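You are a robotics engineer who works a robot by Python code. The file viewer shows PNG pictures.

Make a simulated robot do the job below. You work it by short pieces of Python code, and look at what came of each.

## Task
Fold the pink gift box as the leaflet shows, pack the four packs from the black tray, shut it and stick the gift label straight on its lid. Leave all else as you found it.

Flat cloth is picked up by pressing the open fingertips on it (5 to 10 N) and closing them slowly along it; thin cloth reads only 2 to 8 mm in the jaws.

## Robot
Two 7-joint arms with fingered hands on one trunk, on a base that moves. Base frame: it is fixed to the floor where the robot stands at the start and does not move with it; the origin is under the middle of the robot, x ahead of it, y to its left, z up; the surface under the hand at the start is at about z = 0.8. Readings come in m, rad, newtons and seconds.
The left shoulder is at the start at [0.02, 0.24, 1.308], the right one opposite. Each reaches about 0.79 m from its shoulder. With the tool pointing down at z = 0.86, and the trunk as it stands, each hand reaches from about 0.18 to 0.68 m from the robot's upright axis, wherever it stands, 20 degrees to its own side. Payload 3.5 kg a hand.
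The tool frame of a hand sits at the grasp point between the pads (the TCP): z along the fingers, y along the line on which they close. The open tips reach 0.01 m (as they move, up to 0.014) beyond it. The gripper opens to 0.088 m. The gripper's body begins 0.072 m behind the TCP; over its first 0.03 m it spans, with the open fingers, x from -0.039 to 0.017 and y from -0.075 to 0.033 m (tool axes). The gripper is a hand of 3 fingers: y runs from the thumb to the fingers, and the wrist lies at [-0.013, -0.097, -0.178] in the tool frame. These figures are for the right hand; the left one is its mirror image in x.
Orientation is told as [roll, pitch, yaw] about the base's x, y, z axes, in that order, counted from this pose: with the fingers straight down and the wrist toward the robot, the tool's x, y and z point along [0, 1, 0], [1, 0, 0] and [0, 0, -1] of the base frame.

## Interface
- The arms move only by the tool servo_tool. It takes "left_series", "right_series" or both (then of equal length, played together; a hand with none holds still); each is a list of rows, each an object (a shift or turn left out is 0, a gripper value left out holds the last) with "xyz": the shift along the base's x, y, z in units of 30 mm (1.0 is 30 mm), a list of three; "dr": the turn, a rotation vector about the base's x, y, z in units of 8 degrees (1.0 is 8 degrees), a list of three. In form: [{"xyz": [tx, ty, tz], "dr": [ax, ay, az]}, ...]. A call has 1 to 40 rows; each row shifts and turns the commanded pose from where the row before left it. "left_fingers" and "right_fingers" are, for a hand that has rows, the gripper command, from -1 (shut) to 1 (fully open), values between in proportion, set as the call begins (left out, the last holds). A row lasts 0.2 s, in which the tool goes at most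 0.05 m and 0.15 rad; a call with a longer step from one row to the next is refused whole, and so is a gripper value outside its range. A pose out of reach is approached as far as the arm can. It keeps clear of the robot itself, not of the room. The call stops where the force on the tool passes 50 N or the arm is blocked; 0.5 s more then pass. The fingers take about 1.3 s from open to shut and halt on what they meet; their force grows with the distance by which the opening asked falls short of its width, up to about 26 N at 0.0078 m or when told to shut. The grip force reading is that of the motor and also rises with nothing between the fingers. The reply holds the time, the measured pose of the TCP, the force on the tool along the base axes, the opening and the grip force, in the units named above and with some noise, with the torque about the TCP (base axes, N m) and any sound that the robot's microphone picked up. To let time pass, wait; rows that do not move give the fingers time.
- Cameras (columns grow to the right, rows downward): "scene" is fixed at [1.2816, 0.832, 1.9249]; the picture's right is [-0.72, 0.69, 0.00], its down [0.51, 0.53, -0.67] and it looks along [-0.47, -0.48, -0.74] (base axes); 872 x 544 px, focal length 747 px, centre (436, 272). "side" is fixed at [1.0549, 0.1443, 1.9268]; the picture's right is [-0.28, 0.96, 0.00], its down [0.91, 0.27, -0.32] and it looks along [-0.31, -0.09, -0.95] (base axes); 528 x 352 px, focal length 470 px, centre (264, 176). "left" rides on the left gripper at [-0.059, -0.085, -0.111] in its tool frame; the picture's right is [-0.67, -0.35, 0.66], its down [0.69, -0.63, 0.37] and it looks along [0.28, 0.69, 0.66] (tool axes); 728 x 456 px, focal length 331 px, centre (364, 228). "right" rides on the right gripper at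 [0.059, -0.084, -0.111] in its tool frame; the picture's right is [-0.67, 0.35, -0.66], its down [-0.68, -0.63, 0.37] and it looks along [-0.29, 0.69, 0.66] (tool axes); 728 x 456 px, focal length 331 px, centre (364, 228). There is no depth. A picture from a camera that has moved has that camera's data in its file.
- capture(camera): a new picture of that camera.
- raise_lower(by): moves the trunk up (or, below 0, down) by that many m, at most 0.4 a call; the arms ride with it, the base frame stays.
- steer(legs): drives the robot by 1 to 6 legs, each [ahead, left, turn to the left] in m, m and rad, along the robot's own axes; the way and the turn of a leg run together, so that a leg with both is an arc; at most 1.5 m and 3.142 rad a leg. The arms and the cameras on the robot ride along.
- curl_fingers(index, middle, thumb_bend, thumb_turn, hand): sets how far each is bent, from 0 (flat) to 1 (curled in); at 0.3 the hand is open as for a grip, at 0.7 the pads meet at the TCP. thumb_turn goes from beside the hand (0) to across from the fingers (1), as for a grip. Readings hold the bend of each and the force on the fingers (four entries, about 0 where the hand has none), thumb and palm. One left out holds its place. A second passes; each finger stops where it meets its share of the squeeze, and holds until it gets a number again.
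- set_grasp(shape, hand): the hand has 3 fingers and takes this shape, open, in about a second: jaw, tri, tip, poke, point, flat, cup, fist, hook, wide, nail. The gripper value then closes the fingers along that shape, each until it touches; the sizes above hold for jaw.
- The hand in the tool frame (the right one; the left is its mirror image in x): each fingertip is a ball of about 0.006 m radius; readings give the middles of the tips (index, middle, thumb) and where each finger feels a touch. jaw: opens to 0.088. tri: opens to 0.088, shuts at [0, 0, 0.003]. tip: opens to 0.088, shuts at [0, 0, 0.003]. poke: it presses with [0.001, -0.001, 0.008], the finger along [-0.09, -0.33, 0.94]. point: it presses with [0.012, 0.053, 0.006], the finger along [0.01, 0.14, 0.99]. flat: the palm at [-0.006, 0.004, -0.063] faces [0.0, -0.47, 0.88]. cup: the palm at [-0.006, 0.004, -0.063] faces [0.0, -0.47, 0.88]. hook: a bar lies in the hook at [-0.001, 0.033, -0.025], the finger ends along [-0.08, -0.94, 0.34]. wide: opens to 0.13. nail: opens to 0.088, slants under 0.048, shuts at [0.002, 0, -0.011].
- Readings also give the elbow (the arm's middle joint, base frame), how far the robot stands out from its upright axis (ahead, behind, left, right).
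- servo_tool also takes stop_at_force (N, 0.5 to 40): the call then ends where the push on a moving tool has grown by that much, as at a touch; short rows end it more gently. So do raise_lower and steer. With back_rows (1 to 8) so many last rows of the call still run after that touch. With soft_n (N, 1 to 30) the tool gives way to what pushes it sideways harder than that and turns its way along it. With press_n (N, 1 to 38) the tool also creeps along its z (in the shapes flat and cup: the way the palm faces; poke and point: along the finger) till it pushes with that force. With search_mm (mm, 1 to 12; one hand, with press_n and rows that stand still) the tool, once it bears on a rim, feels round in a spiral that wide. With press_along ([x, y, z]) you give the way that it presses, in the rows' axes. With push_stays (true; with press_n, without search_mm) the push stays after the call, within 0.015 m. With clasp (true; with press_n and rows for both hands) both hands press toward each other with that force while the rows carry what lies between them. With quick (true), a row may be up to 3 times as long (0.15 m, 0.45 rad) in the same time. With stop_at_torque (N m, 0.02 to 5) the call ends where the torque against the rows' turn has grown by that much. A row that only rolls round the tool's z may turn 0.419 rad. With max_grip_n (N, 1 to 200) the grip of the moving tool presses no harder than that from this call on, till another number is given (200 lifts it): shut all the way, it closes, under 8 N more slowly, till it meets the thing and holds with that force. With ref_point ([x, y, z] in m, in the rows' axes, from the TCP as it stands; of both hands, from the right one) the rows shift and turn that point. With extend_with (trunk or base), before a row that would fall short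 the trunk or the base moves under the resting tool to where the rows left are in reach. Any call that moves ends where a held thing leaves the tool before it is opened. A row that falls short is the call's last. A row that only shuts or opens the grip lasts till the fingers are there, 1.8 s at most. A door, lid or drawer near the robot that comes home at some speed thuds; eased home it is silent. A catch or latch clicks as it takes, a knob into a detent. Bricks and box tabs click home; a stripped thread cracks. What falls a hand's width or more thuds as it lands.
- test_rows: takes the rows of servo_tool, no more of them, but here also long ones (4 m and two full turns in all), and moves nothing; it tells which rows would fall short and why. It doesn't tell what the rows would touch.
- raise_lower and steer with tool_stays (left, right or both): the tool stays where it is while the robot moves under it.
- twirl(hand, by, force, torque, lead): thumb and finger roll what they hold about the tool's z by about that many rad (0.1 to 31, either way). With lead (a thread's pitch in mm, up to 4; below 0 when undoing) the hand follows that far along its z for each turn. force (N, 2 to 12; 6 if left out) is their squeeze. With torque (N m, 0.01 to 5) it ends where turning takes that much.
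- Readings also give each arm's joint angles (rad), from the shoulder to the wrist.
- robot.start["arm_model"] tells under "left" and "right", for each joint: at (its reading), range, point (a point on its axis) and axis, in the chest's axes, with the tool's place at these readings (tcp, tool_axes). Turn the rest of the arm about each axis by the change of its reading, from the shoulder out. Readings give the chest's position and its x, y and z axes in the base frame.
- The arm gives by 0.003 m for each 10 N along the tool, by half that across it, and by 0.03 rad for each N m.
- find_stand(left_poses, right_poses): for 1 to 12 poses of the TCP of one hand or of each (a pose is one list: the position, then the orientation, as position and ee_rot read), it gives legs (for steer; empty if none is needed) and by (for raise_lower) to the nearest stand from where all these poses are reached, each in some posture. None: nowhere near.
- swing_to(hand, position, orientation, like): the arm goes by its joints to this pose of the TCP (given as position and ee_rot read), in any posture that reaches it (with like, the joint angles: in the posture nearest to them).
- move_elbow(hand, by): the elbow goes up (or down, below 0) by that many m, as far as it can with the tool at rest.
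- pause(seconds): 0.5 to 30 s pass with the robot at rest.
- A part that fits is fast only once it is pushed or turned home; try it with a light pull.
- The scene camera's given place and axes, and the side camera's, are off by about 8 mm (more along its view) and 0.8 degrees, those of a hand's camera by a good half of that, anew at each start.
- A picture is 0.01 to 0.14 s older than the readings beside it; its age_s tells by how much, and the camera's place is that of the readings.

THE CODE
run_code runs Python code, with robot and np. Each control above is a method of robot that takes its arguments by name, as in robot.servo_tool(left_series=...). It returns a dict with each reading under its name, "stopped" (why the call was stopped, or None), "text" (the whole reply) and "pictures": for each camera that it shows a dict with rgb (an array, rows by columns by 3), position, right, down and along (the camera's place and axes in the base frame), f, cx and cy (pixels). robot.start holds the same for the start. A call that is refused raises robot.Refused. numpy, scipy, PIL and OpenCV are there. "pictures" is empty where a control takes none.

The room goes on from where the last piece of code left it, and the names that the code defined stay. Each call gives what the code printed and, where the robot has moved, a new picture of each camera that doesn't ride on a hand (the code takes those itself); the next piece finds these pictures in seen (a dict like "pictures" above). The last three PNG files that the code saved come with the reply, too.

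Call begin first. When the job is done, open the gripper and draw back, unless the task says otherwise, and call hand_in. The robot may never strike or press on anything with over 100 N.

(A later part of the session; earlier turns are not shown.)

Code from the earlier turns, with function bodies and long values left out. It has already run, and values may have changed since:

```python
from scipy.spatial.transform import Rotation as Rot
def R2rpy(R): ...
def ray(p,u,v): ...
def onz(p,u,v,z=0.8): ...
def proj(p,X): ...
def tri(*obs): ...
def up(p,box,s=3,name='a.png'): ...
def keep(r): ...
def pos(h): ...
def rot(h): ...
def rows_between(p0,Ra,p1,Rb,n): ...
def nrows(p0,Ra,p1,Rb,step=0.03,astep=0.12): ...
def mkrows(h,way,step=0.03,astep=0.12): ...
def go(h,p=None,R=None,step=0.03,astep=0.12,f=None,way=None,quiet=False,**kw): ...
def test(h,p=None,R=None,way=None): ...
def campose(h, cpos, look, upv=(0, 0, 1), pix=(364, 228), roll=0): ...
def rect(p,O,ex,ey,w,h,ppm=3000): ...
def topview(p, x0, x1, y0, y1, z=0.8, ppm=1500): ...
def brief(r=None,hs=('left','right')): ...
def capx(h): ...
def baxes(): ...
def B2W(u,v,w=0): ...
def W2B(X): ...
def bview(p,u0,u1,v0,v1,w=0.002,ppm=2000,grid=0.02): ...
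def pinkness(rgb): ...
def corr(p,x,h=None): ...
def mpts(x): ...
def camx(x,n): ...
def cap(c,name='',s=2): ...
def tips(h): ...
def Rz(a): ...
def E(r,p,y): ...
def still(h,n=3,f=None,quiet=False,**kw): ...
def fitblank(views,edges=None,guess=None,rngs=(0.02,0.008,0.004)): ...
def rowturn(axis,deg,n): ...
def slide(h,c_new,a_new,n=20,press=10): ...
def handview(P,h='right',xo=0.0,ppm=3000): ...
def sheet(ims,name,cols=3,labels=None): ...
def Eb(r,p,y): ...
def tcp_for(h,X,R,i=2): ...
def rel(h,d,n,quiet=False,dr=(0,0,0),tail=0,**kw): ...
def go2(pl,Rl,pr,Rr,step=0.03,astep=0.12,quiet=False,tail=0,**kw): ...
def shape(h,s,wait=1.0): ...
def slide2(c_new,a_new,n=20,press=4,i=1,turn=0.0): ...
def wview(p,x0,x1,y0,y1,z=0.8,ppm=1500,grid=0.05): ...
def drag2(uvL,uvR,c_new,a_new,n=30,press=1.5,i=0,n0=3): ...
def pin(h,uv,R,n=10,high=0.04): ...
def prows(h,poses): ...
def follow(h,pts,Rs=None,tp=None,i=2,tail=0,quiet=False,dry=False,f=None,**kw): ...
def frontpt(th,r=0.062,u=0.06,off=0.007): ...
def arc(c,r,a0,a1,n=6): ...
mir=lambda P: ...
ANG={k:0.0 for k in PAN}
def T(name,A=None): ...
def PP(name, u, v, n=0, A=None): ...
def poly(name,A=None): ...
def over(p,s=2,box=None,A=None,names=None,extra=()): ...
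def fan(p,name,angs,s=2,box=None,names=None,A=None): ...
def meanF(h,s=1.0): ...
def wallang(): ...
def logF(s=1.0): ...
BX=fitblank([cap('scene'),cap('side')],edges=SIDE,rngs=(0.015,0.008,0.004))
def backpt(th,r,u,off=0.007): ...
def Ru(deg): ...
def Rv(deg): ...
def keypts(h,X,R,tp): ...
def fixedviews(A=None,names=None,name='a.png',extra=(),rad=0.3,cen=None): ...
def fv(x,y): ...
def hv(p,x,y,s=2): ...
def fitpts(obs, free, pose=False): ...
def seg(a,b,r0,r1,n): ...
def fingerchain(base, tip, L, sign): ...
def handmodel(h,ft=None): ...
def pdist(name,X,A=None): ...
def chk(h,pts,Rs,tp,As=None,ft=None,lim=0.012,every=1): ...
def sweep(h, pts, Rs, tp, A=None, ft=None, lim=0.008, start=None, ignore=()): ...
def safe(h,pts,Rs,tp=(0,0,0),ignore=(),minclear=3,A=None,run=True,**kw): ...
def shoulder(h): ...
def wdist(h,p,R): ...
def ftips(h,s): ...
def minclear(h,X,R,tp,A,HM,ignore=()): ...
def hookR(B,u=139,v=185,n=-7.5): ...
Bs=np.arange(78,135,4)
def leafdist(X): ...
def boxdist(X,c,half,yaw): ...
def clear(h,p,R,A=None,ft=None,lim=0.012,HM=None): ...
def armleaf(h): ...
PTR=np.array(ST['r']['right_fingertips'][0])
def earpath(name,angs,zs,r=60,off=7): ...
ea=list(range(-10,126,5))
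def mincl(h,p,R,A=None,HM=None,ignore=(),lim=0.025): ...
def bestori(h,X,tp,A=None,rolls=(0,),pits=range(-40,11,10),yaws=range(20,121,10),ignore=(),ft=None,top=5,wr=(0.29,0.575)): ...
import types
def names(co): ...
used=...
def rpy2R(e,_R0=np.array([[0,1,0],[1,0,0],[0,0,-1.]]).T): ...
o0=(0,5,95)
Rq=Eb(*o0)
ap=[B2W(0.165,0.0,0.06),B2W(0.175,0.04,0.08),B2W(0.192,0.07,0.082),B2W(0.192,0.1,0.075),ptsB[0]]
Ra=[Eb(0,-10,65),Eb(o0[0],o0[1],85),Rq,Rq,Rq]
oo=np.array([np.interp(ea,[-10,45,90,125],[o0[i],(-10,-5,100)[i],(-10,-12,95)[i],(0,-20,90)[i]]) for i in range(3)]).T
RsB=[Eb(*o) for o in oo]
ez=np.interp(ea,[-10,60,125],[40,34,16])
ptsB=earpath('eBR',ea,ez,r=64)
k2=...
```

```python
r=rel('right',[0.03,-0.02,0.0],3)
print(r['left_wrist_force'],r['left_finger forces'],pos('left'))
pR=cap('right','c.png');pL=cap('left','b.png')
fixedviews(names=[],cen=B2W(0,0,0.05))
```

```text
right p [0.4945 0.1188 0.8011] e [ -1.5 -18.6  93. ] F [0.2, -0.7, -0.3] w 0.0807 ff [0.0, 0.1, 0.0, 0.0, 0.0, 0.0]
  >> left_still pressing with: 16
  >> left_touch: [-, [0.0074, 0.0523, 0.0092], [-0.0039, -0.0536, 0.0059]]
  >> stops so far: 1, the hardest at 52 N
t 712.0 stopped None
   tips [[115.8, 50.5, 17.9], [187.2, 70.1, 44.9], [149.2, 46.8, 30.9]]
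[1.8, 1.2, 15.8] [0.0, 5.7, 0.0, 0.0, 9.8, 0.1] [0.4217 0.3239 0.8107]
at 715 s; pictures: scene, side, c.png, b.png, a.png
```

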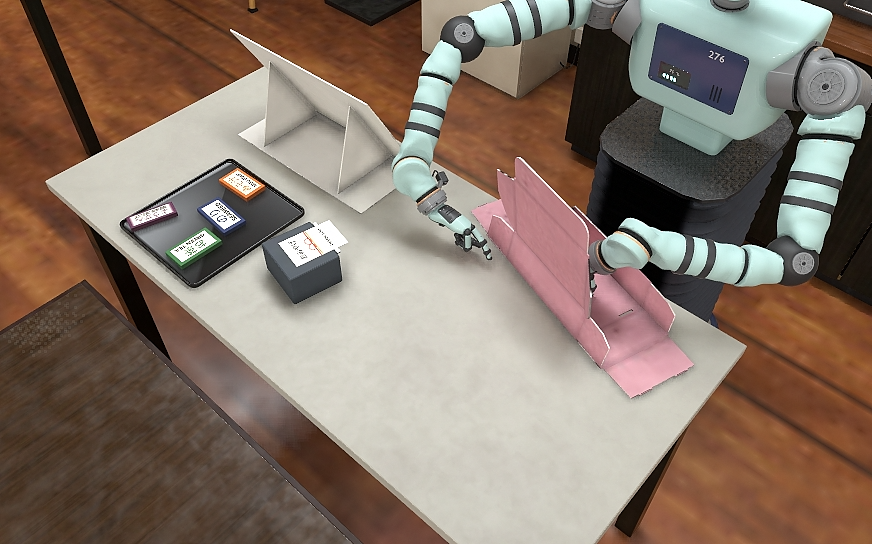

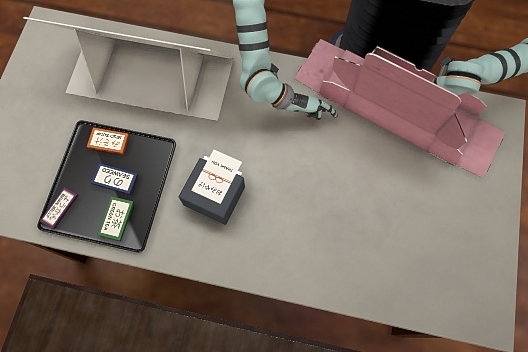

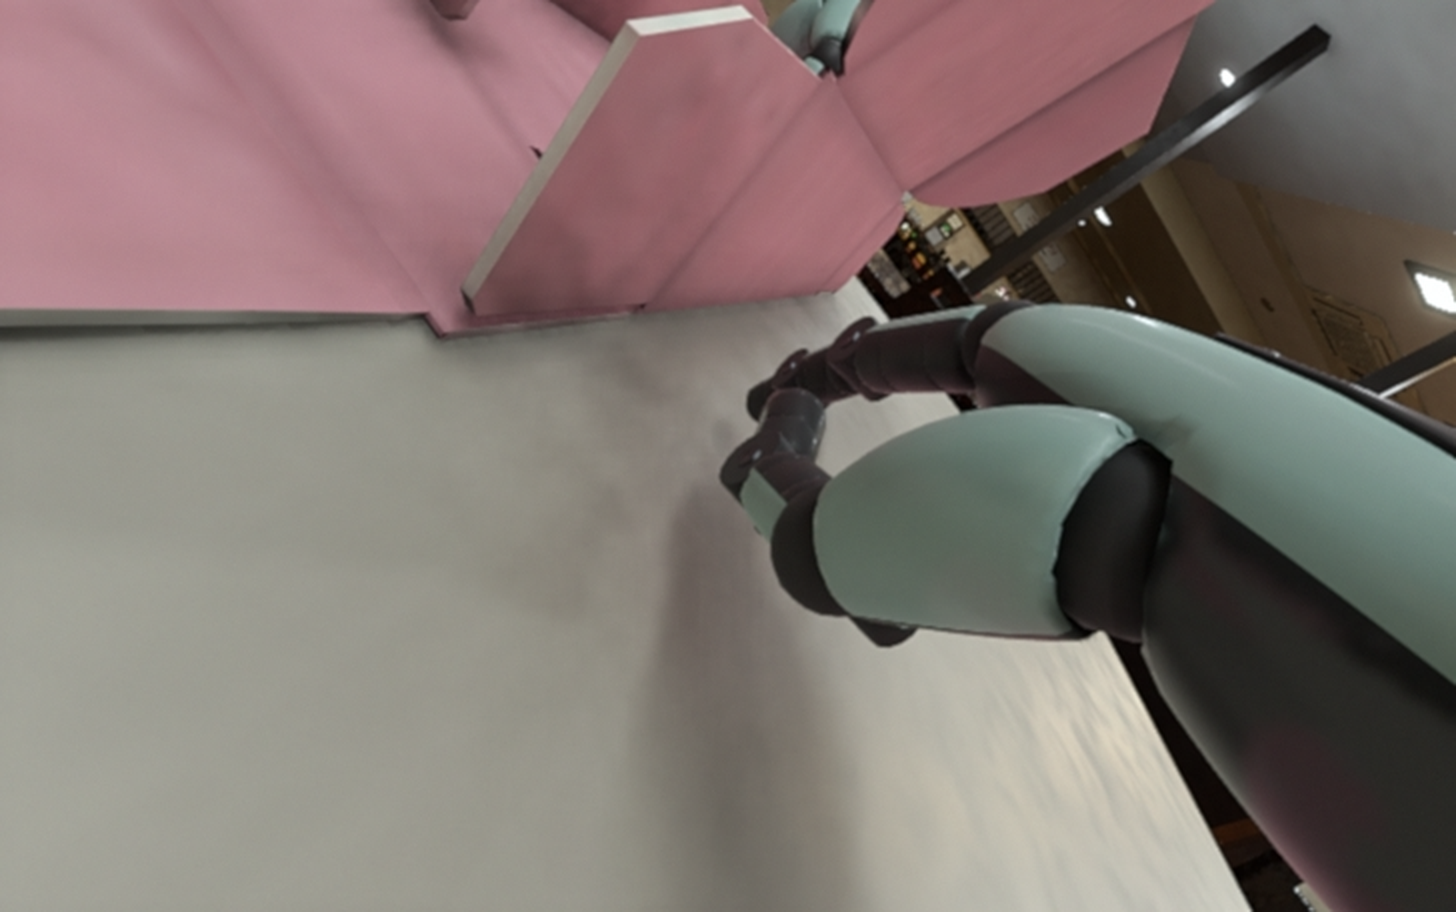

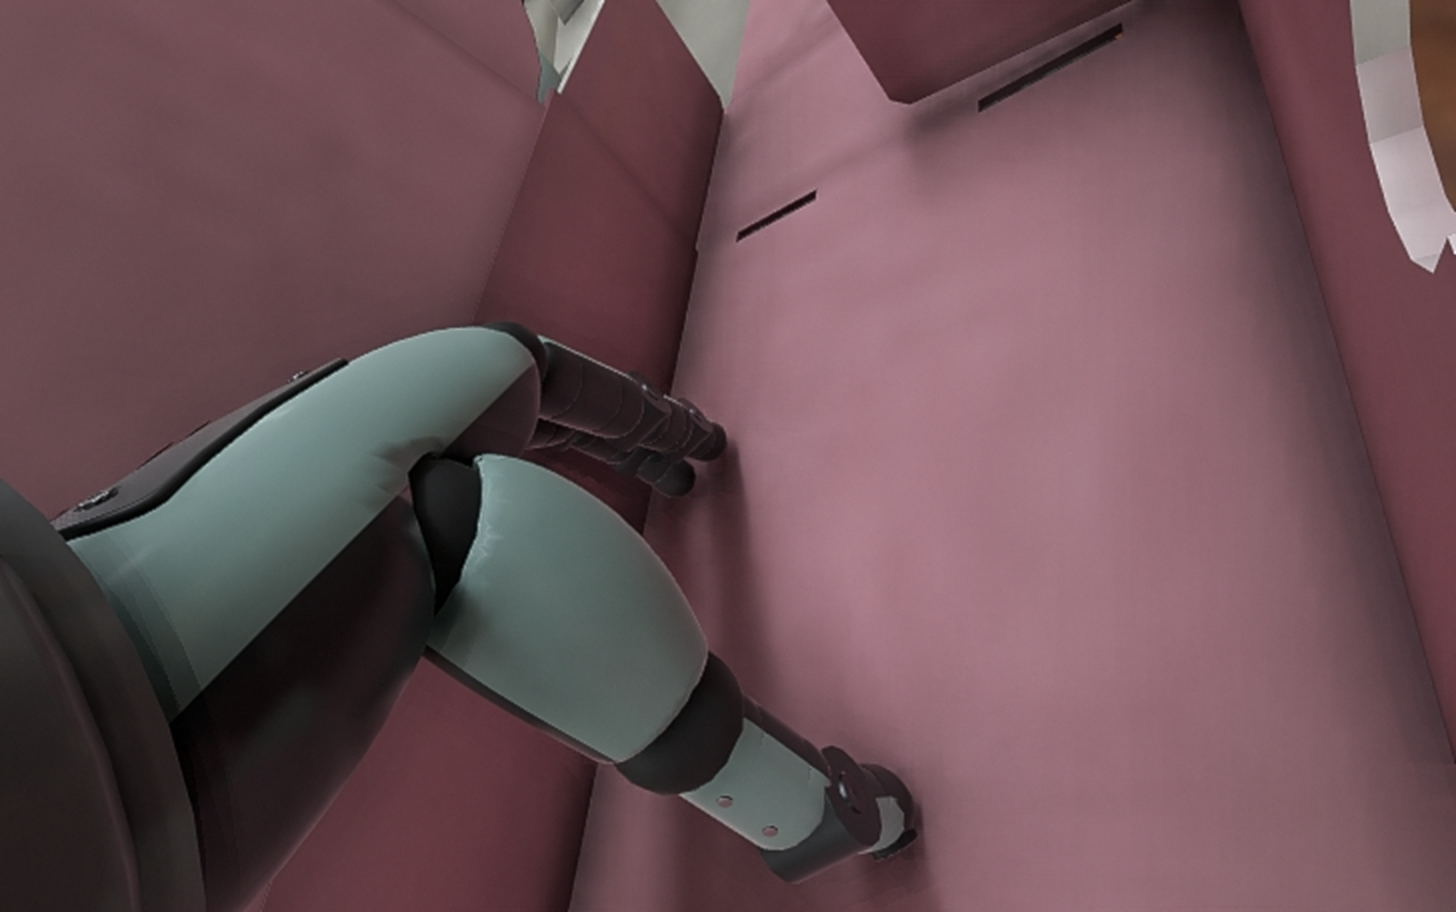

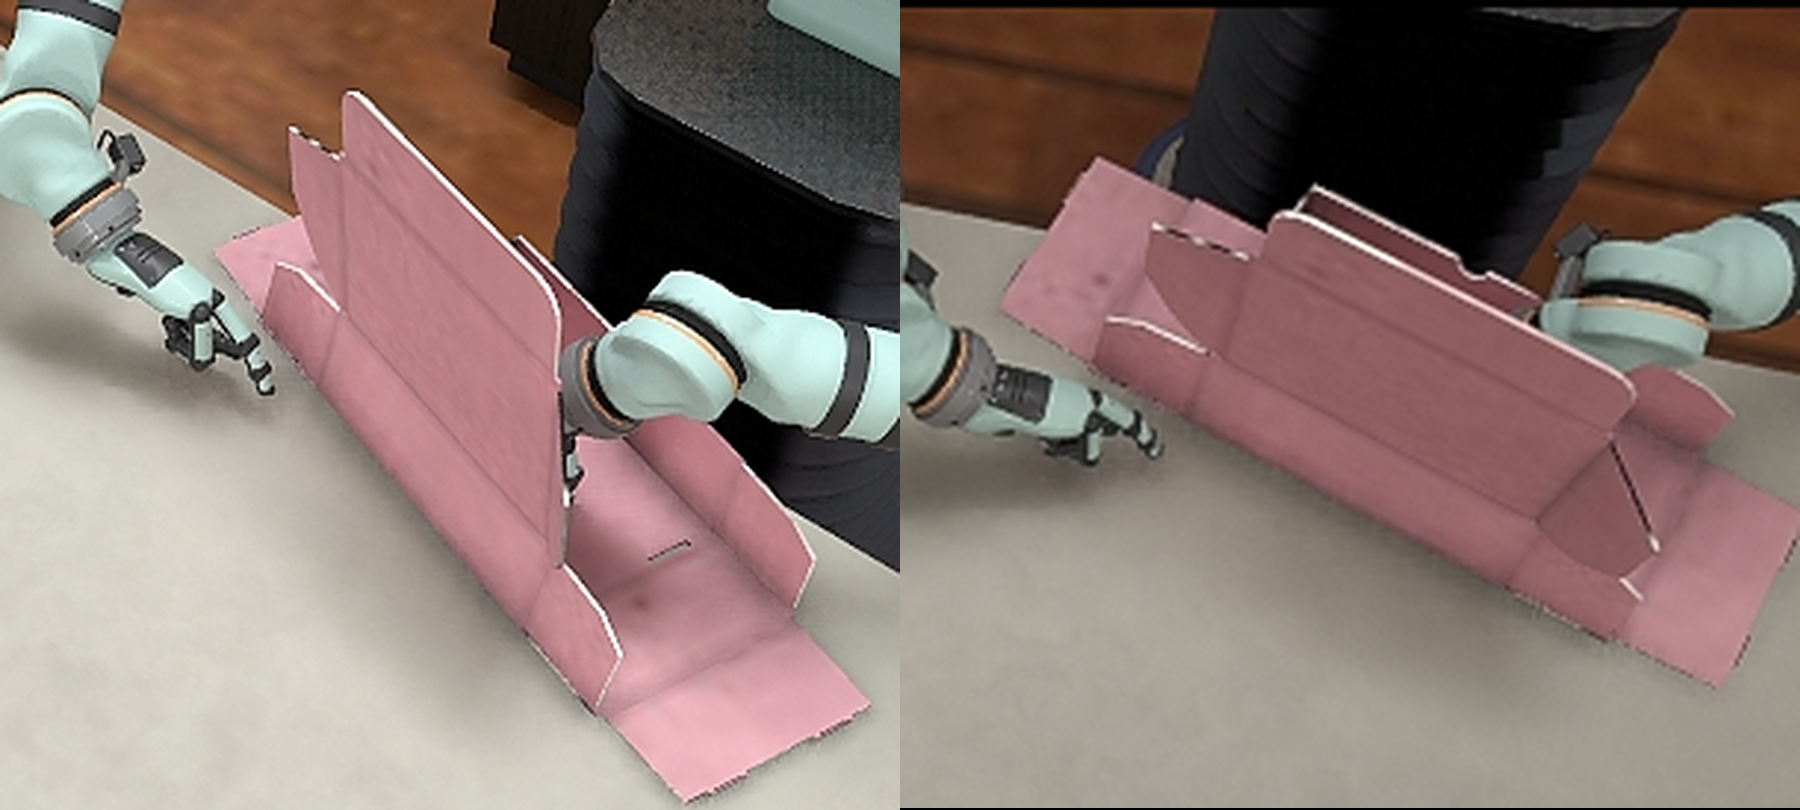

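```python
obs=[('IL',-275,73,fv(686,800)),('IL',-275,-73,fv(870,707)),('IR',275,73,fv(216,250)),('eBL',-196.5,135,fv(621,655)),('eFL',-196.5,-135,fv(815,558)),('eBR',196.5,135,fv(277,263)),('B',121,150.5,fv(338,307)),('fR',176.5,279,fv(291,127)),('lid',112,300,fv(338,157)),
('IR',275,-73,fv(1099,157)),('IR',275,73,fv(1001,309)),('IL',-275,73,fv(1716,687)),('eBR',196.5,135,fv(1108,319)),('B',121,150.5,fv(1208,352)),('fR',176.5,279,fv(1152,226)),('lid',112,300,fv(1248,259)),('F',121,-150.5,fv(1316,187)),('fL',-176.5,279,fv(1657,549)),('lid',-112,300,fv(1612,441)),('eFL',-196.5,-135,fv(1732,414))]
BX['a']=np.radians(-14)
fitpts(obs,['F','B','lid','eBR','fR','fL'],pose=True)
fixedviews(cen=B2W(0,0,0.05))
over(pR).save('c.png');over(pL).save('b.png')
print(np.round(W2B(tips('left'))*1000,1), clear('left',pos('left'),rot('left'),lim=0.02))
```

```text
{'F': 89.1, 'B': 97.8, 'lid': -15.2, 'eBR': -0.2, 'fR': 1.1, 'fL': -31.6} [0.3935 0.3177 0.8   ] -15.194468442039888 res mm [ 0.1  2.5  1.1 -0.2 -0.8  0.1  0.8  0.5  1.5  1.1 -0.6 -2.1  0.7  1.9 -1.1 -1.   2.   2.4 -0.3  0.2 -1.9 -1.9  1.9  0.5 -2.8 -1.9  0.1  1.4 -1.
 -1.3  1.1 -0.2 -2.7 -0.1  0.   0.  -3.4 -0.3  3.   0.7]
[[ 28.5  51.    9.7]
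 [ 21.3  62.5   8.8]
 [-51.2  -4.4   9.3]] ['index-base:2', 'middle-base:1', 'thumb-base:2', 'index-B:18', 'middle-B:9', 'palm-B:19', 'middle-lid:14', 'palm-lid:18', 'index-table:4', 'middle-table:3', 'thumb-table:3']
at 717 s; pictures: a.png, c.png, b.png
```

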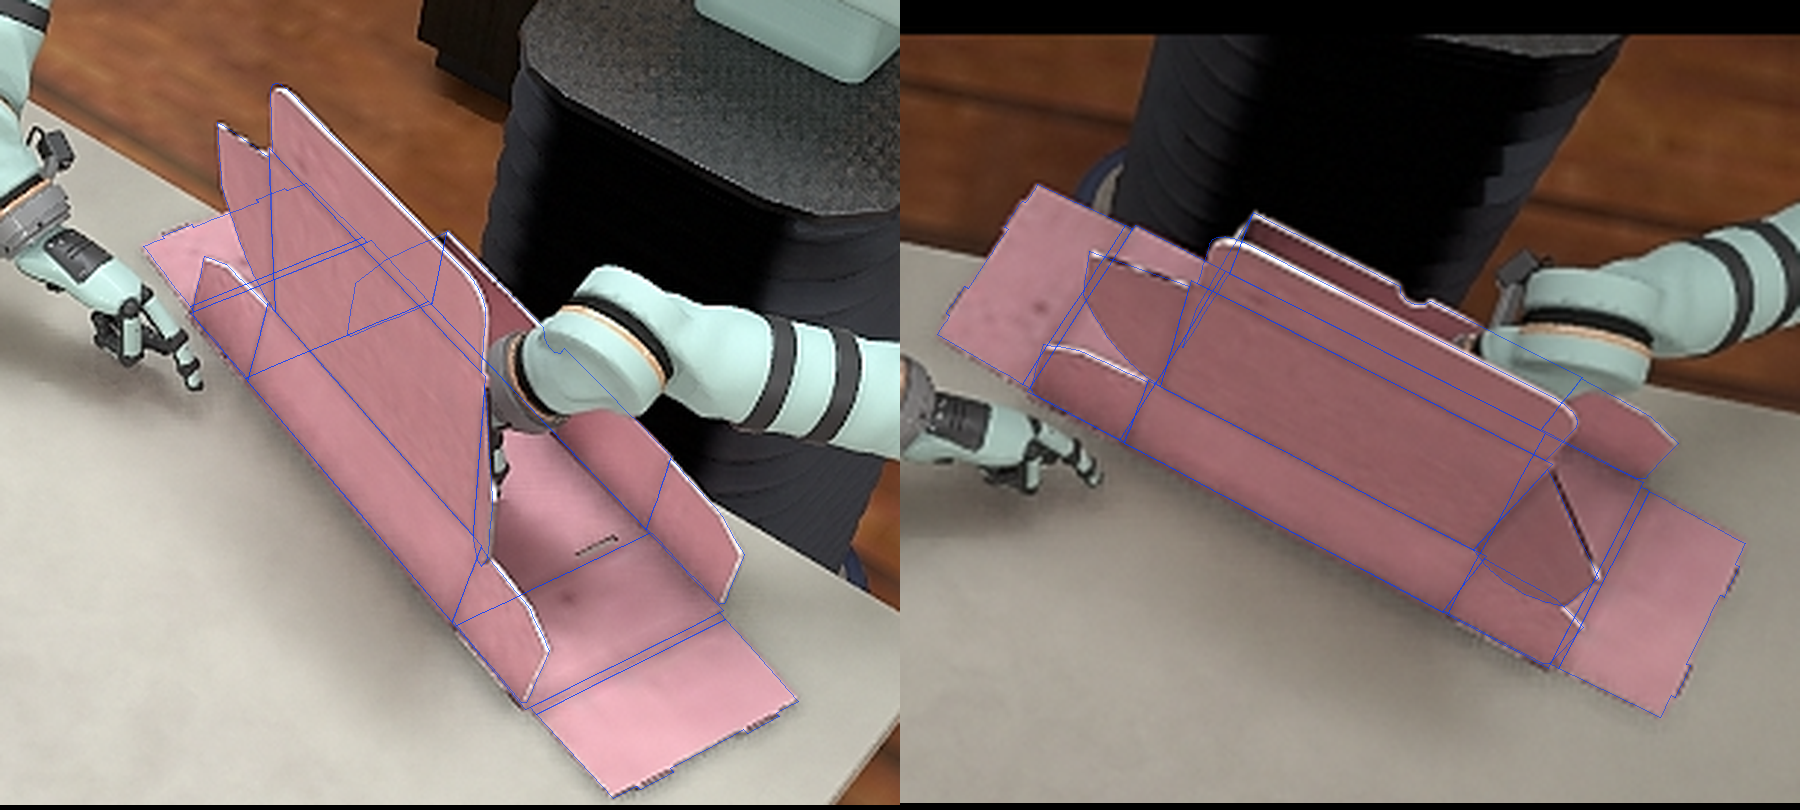

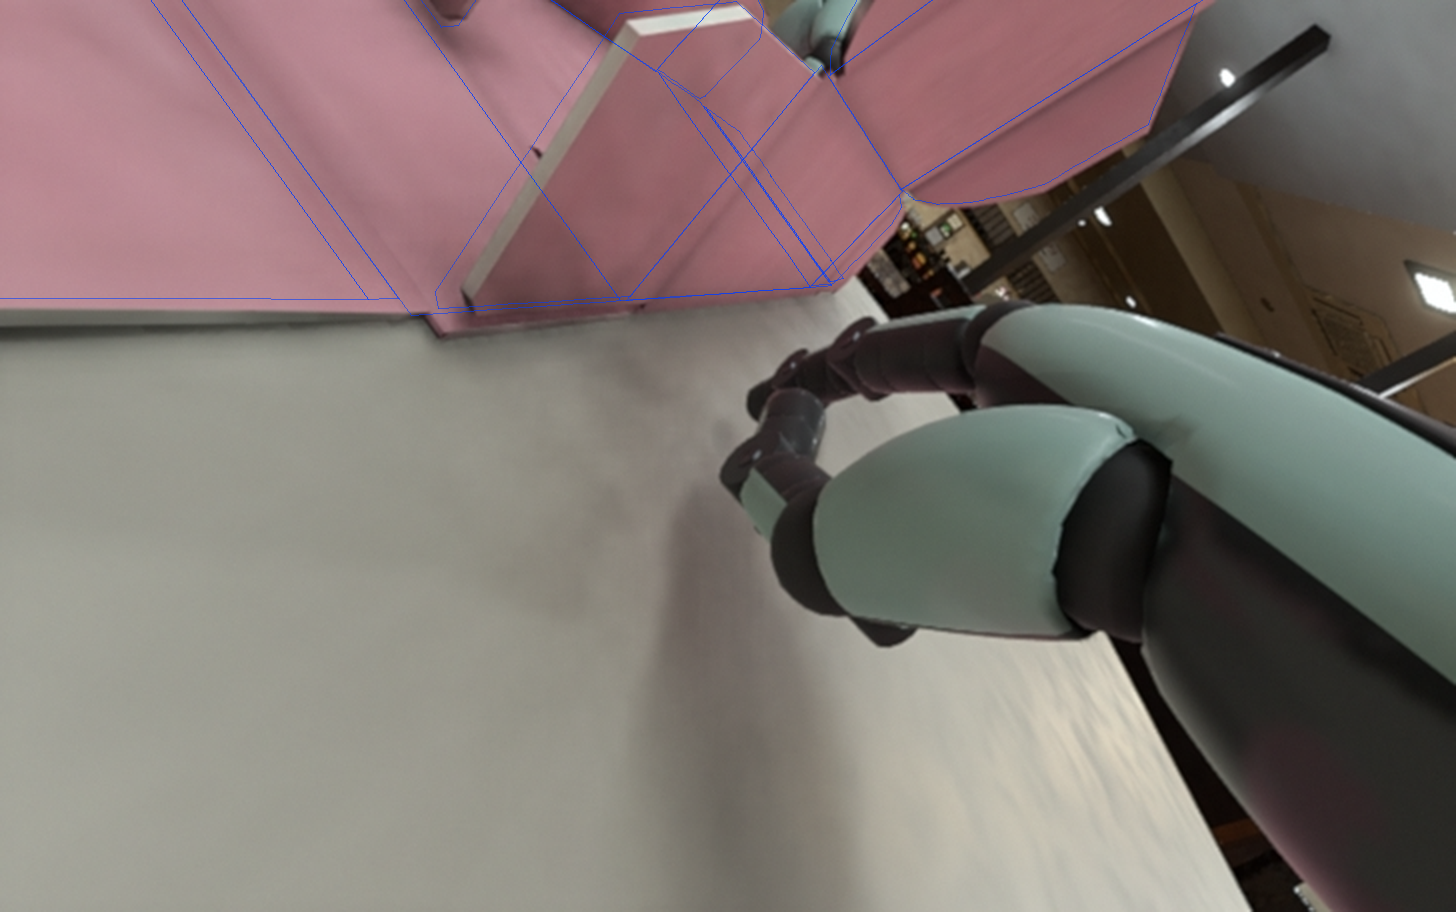

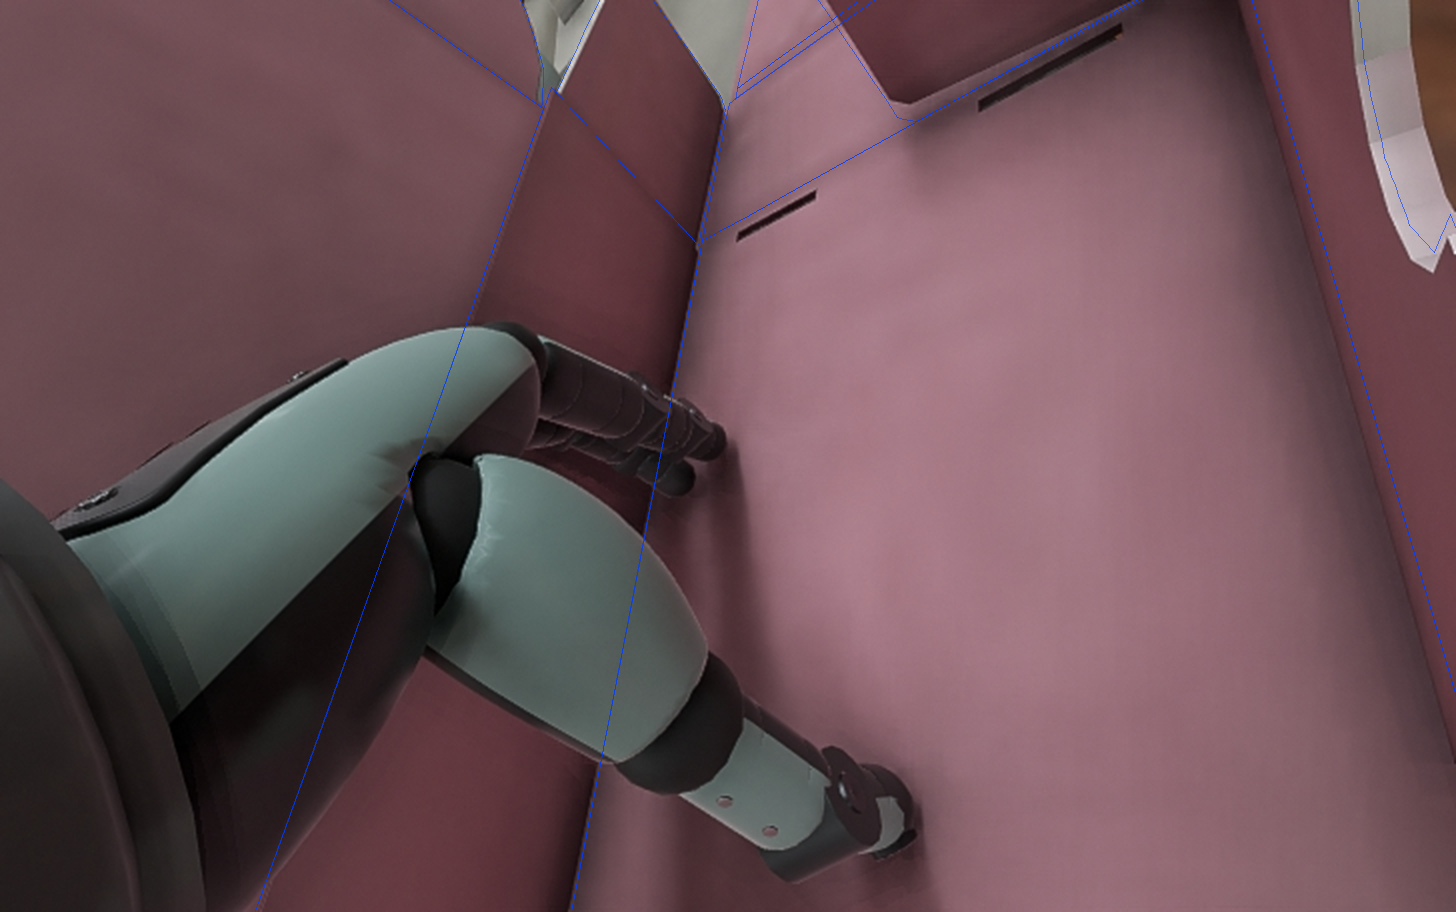

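```python
print(np.round(W2B(tips('right'))*1000,1))
Rq=Eb(0,0,90)
wallpt=lambda B,u,z,n: PP('eBR' if u>0 else 'eBL',u,79.5+z,n,{'B':B,'eBR':0,'eBL':0})
way=[B2W(0.15,0.135,0.045),B2W(0.22,0.12,0.05),B2W(0.22,0.045,0.05),B2W(0.165,0.045,0.05),wallpt(102,160,50,8)]
Rw=[Eb(0,-10,105),Eb(0,5,100),Rq,Rq,Rq]
safe('right',way,Rw,tp=PTR,quiet=True);print(armleaf('right'))
Bs=[98,94,90,86,82,79]
r=follow('right',[wallpt(B,160,50,7.5) for B in Bs],Rq,tp=PTR,stop_at_force=4,tail=2)
keep(robot.pause(seconds=1.5))
follow('right',[wallpt(100,165,50,10)],Rq,tp=PTR,quiet=True)
fixedviews({'B':83},cen=B2W(0,0,0.05))
```

```text
[[120.4 123.   17.9]
 [183.  162.4  44.9]
 [153.4 129.1  30.9]]
clearance {'index-eBR': (-0.0, 4)}
Traceback (most recent call last):
  File "code89", line 6, in <module>
    safe('right',way,Rw,tp=PTR,quiet=True);print(armleaf('right'))
    ~~~~^^^^^^^^^^^^^^^^^^^^^^^^^^^^^^^^^^
  File "code60", line 24, in safe
    if any(v[0]<minclear for v in b.values()): raise RuntimeError('too close')
                                               ^^^^^^^^^^^^^^^^^^^^^^^^^^^^^^^
RuntimeError: too close
at 717 s; pictures: none, as the robot has not moved
```

```python
Rq=Eb(0,-5,72)
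way=[B2W(0.15,0.135,0.045),B2W(0.22,0.12,0.05),B2W(0.22,0.04,0.05),B2W(0.165,0.04,0.05),wallpt(102,160,50,12)]
Rw=[Eb(0,-10,105),Eb(0,5,100),Eb(0,0,80),Rq,Rq]
safe('right',way,Rw,tp=PTR,quiet=True);print(armleaf('right'))
Bs=[98,94,90,86,82,79]
print(sweep('right',[wallpt(B,160,50,7.5) for B in Bs],Rq,PTR,A=[{'B':B} for B in Bs]))
r=follow('right',[wallpt(B,160,50,7.5) for B in Bs],Rq,tp=PTR,stop_at_force=4,tail=2)
keep(robot.pause(seconds=1.5))
follow('right',[wallpt(100,165,50,12)],Rq,tp=PTR,quiet=True)
fixedviews({'B':83},cen=B2W(0,0,0.05))
```

```text
clearance {'index-eBR': (5.0, 4)}
10 every row is in reach
0.144
{'index-eBR': (-2.0, 0)}
right p [0.4108 0.087  0.8456] e [-0.1 -4.9 56.7] F [0.3, 0.2, -0.1] w 0.0 ff [0.5, 0.0, 0.0, 0.1, 0.0, 0.0]
  >> left_mean force: [0.53, 2.6, 15.67]
  >> left_still pressing with: 16
  >> left_touch: [-, [0.0069, 0.0532, 0.0101], [-0.004, -0.0527, 0.0055]]
  >> right_mean force: [-0.76, -0.22, 0.05]
  >> right_touch: [[0.0062, 0.0555, 0.0004], -, -]
  >> stops so far: 1, the hardest at 52 N
t 723.9 stopped None
   tips [[164.6, 83.3, 50.2], [229.8, 81.6, 92.8], [190.2, 70.3, 70.8]]
at 727 s; pictures: scene, side, a.png
```

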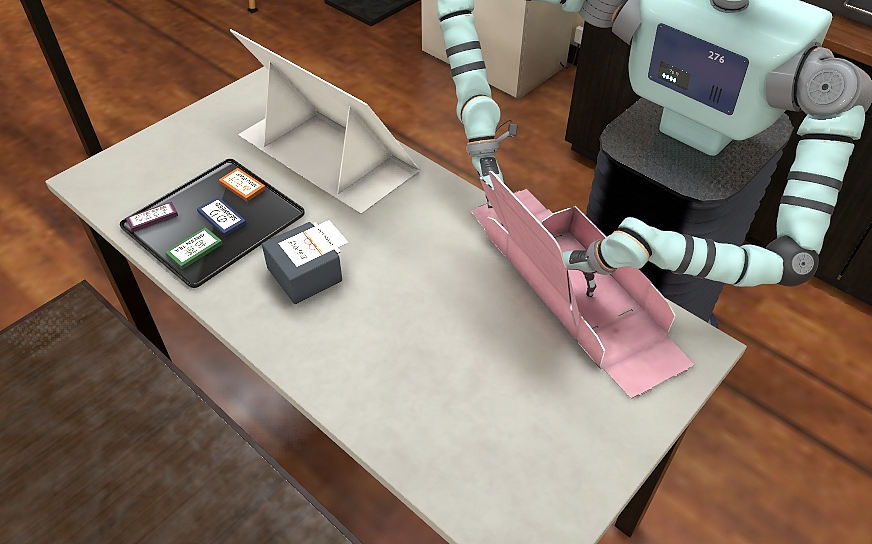

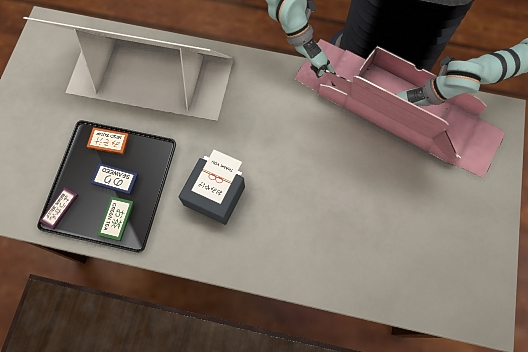

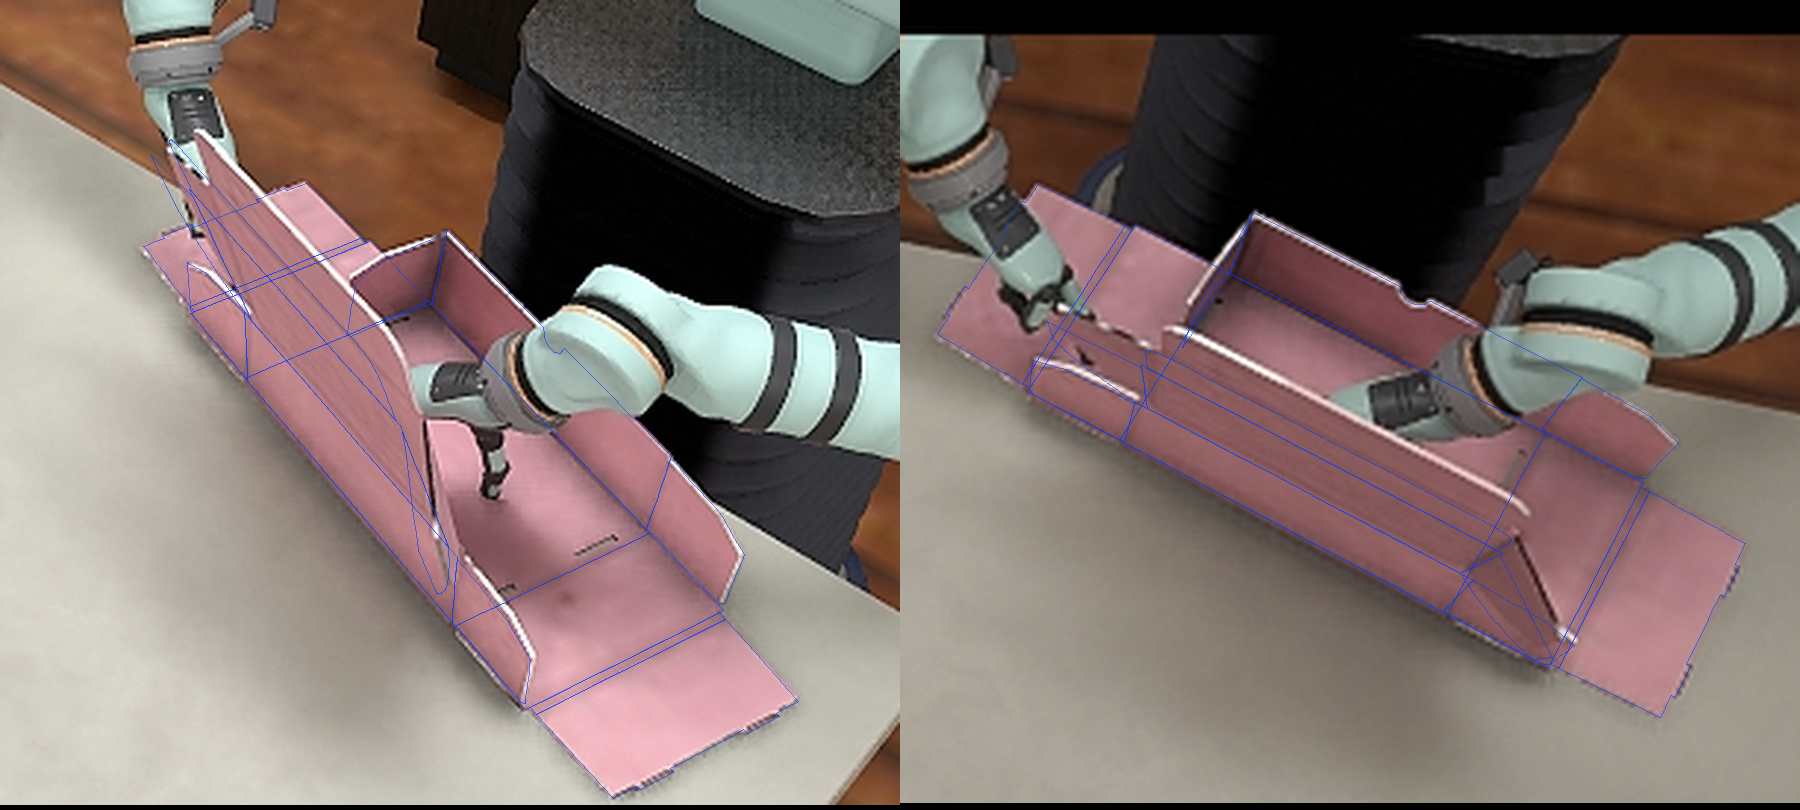

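```python
ANG['B']=86.5
ea=list(range(-10,126,5));ez=[12.5]*len(ea)
ptsB=earpath('eBR',ea,ez,r=64)
for X in ptsB: X[2]=0.8135
oo=np.array([np.interp(ea,[-10,45,90,125],[(0,0,105)[i],(-5,-3,102)[i],(-10,-10,95)[i],(0,-15,92)[i]]) for i in range(3)]).T
RsB=[Eb(*o) for o in oo]
print(sweep('right',ptsB,RsB,PTR,A=[{'eBR':max(a,0)} for a in ea],start=(ptsB[0]-RsB[0]@PTR,RsB[0]),lim=0.012))
way=[B2W(0.18,0.04,0.05),B2W(0.22,0.045,0.05),B2W(0.22,0.11,0.04),B2W(0.19,0.108,0.025),ptsB[0]]
Rw=[Rq,Eb(0,0,85),RsB[0],RsB[0],RsB[0]]
safe('right',way,Rw,tp=PTR,quiet=True);print(armleaf('right'))
def push(h,P,Rs,tp,chunks,lab,F=3.5):
    for k,k2 in chunks:
        r=follow(h,P[k:k2],Rs[k:k2],tp=tp,quiet=True,stop_at_force=F)
        X=W2B(pos(h)+rot(h)@tp)
        print(lab[k2-1],np.round(X*1000,1),np.round(r[h+'_wrist_force'],1),r[h+'_finger forces'],r['stopped'],'out of reach' in r['text'])
        if r['stopped'] or 'out of reach' in r['text']: return False
    return True
ok=push('right',ptsB,RsB,PTR,((1,4),(4,6),(6,8),(8,11)),ea)
fixedviews({'eBR':40},cen=B2W(0.1,0,0.05))
cap('right','c.png');
```

```text
{'index-eBR': (-0.0, 2), 'index-table': (7.0, 0), 'index-SR': (5.0, 17), 'thumb-eBR': (11.0, 2), 'index-spR': (10.0, 4), 'index-base': (5.0, 21)}
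clearance {'index-table': (7.0, 4)}
8 every row is in reach
0.042
5 [186.7  81.6  13.6] [ 0.  -0.5 -0.2] [0.4, 0.1, 0.1, 0.1, 0.0, 0.1] None False
15 [182.7  69.7  15.5] [-0.5 -0.4 -0.5] [0.8, 0.0, 0.1, 0.0, 0.1, 0.1] None False
25 [183.2  60.2  11.8] [ 0.  -0.7 -1.2] [0.8, 0.0, 0.1, 0.0, 0.1, 0.0] None False
40 [175.7  43.8  13.9] [0.9 0.  0.3] [0.9, 0.0, 0.0, 0.0, 0.1, 0.0] None False
at 737 s; pictures: scene, side, a.png, c.png
```

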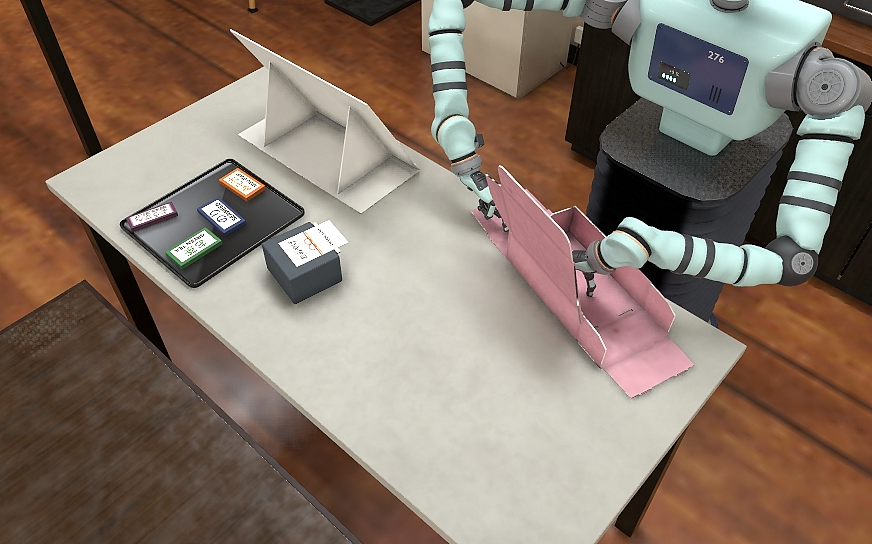

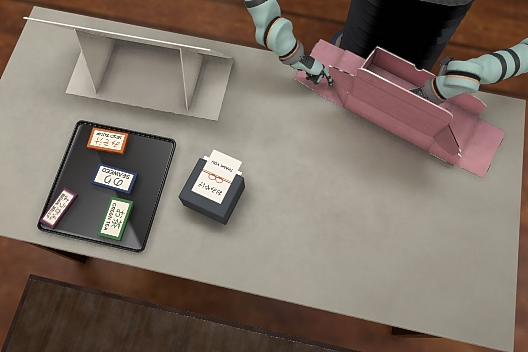

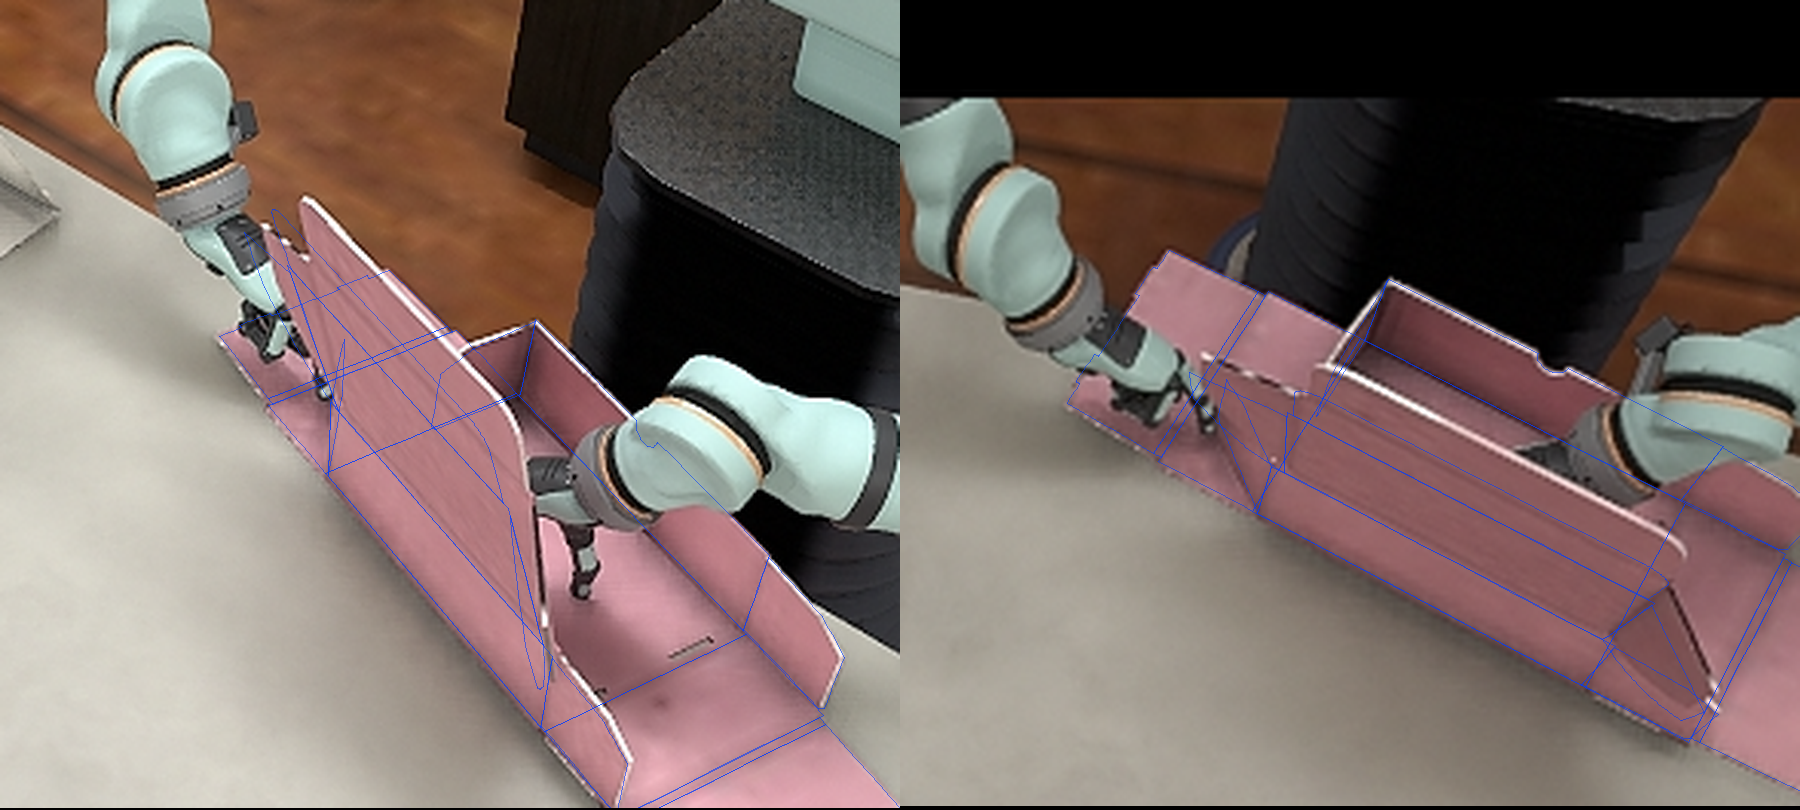

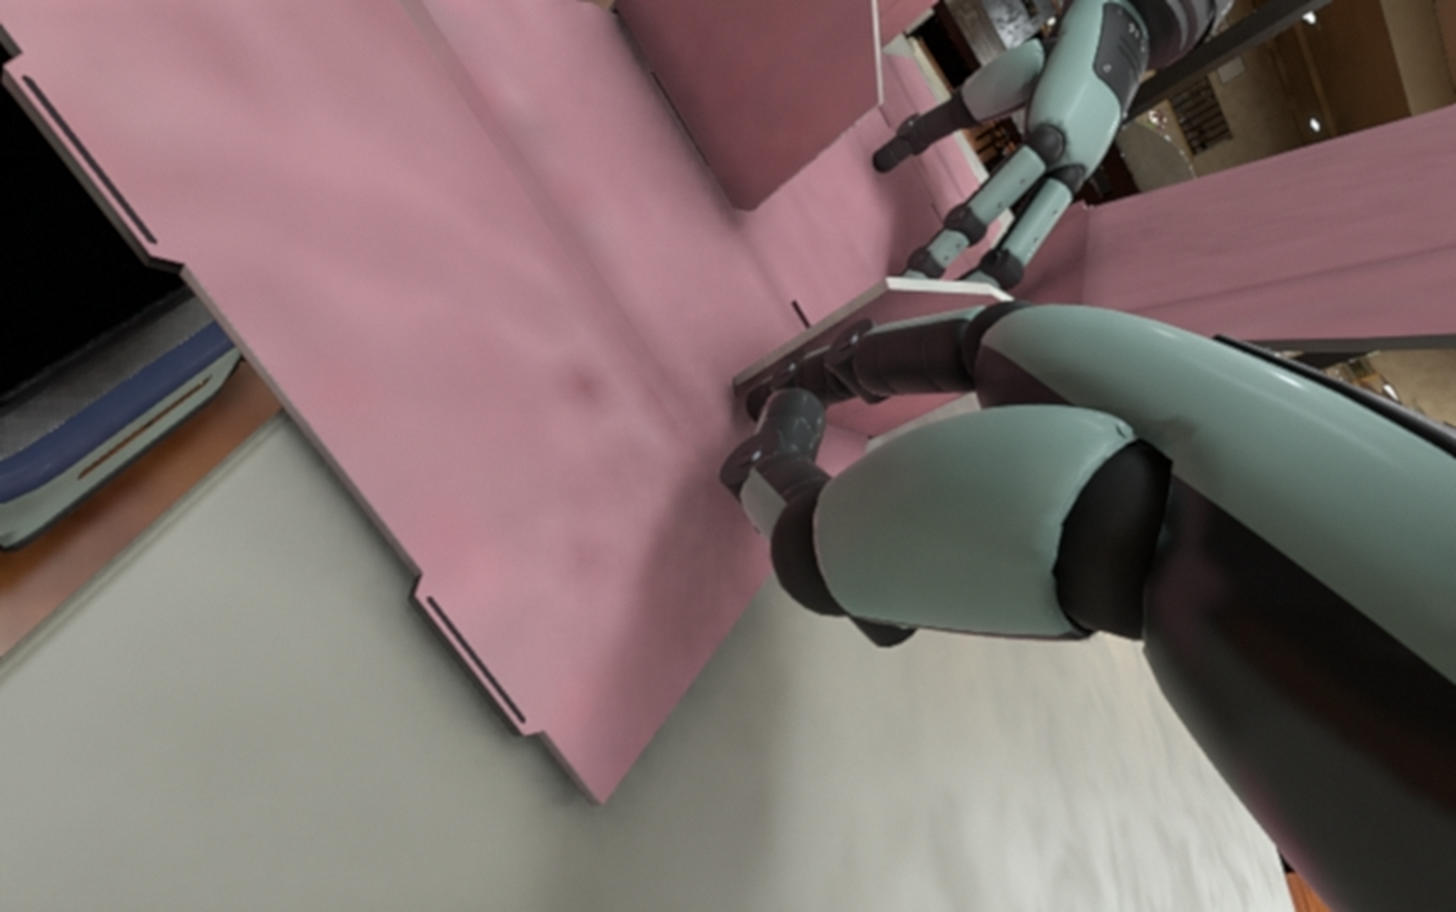

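```python
ok=push('right',ptsB,RsB,PTR,((11,16),(16,21),(21,24),(24,27)),ea)
keep(robot.pause(seconds=1))
follow('right',ptsB[25:16:-1]+[B2W(0.165,0.015,0.025)],RsB[25:16:-1]+[RsB[17]],tp=PTR)
ANG['eBR']=90
fixedviews(cen=B2W(0.1,0,0.05))
pR=cap('right');over(pR).save('c.png');pL=cap('left');over(pL).save('b.png')
```

```text
65 [152.5  26.1  12.5] [ 0.   0.8 -0.8] [0.7, 0.1, 0.1, 0.0, 0.1, 0.0] None False
90 [129.7  16.8  14.9] [ 0.2 -1.   0.2] [1.0, 0.0, 0.0, 0.1, 0.1, 0.0] None False
105 [109.8  18.1  12.4] [-0.3 -0.5  0.3] [0.7, 0.1, 0.0, 0.1, 0.1, 0.0] None False
120 [97.3 18.9 12.7] [-0.9 -1.2 -0.2] [0.6, 0.0, 0.0, 0.0, 0.0, 0.0] None False
right p [0.3697 0.1    0.8208] e [-8.8 -7.8 82.3] F [-0.3, 0.1, 0.3] w 0.0 ff [0.0, 0.1, 0.1, 0.1, 0.0, 0.0]
  >> left_still pressing with: 16
  >> left_touch: [-, [0.0083, 0.0536, 0.0085], [-0.0041, -0.0537, 0.0056]]
  >> stops so far: 1, the hardest at 52 N
t 748.5 stopped None
   tips [[165.8, 15.4, 26.2], [228.3, 36.2, 68.1], [195.5, 12.7, 44.6]]
at 751 s; pictures: scene, side, a.png, c.png, b.png
```

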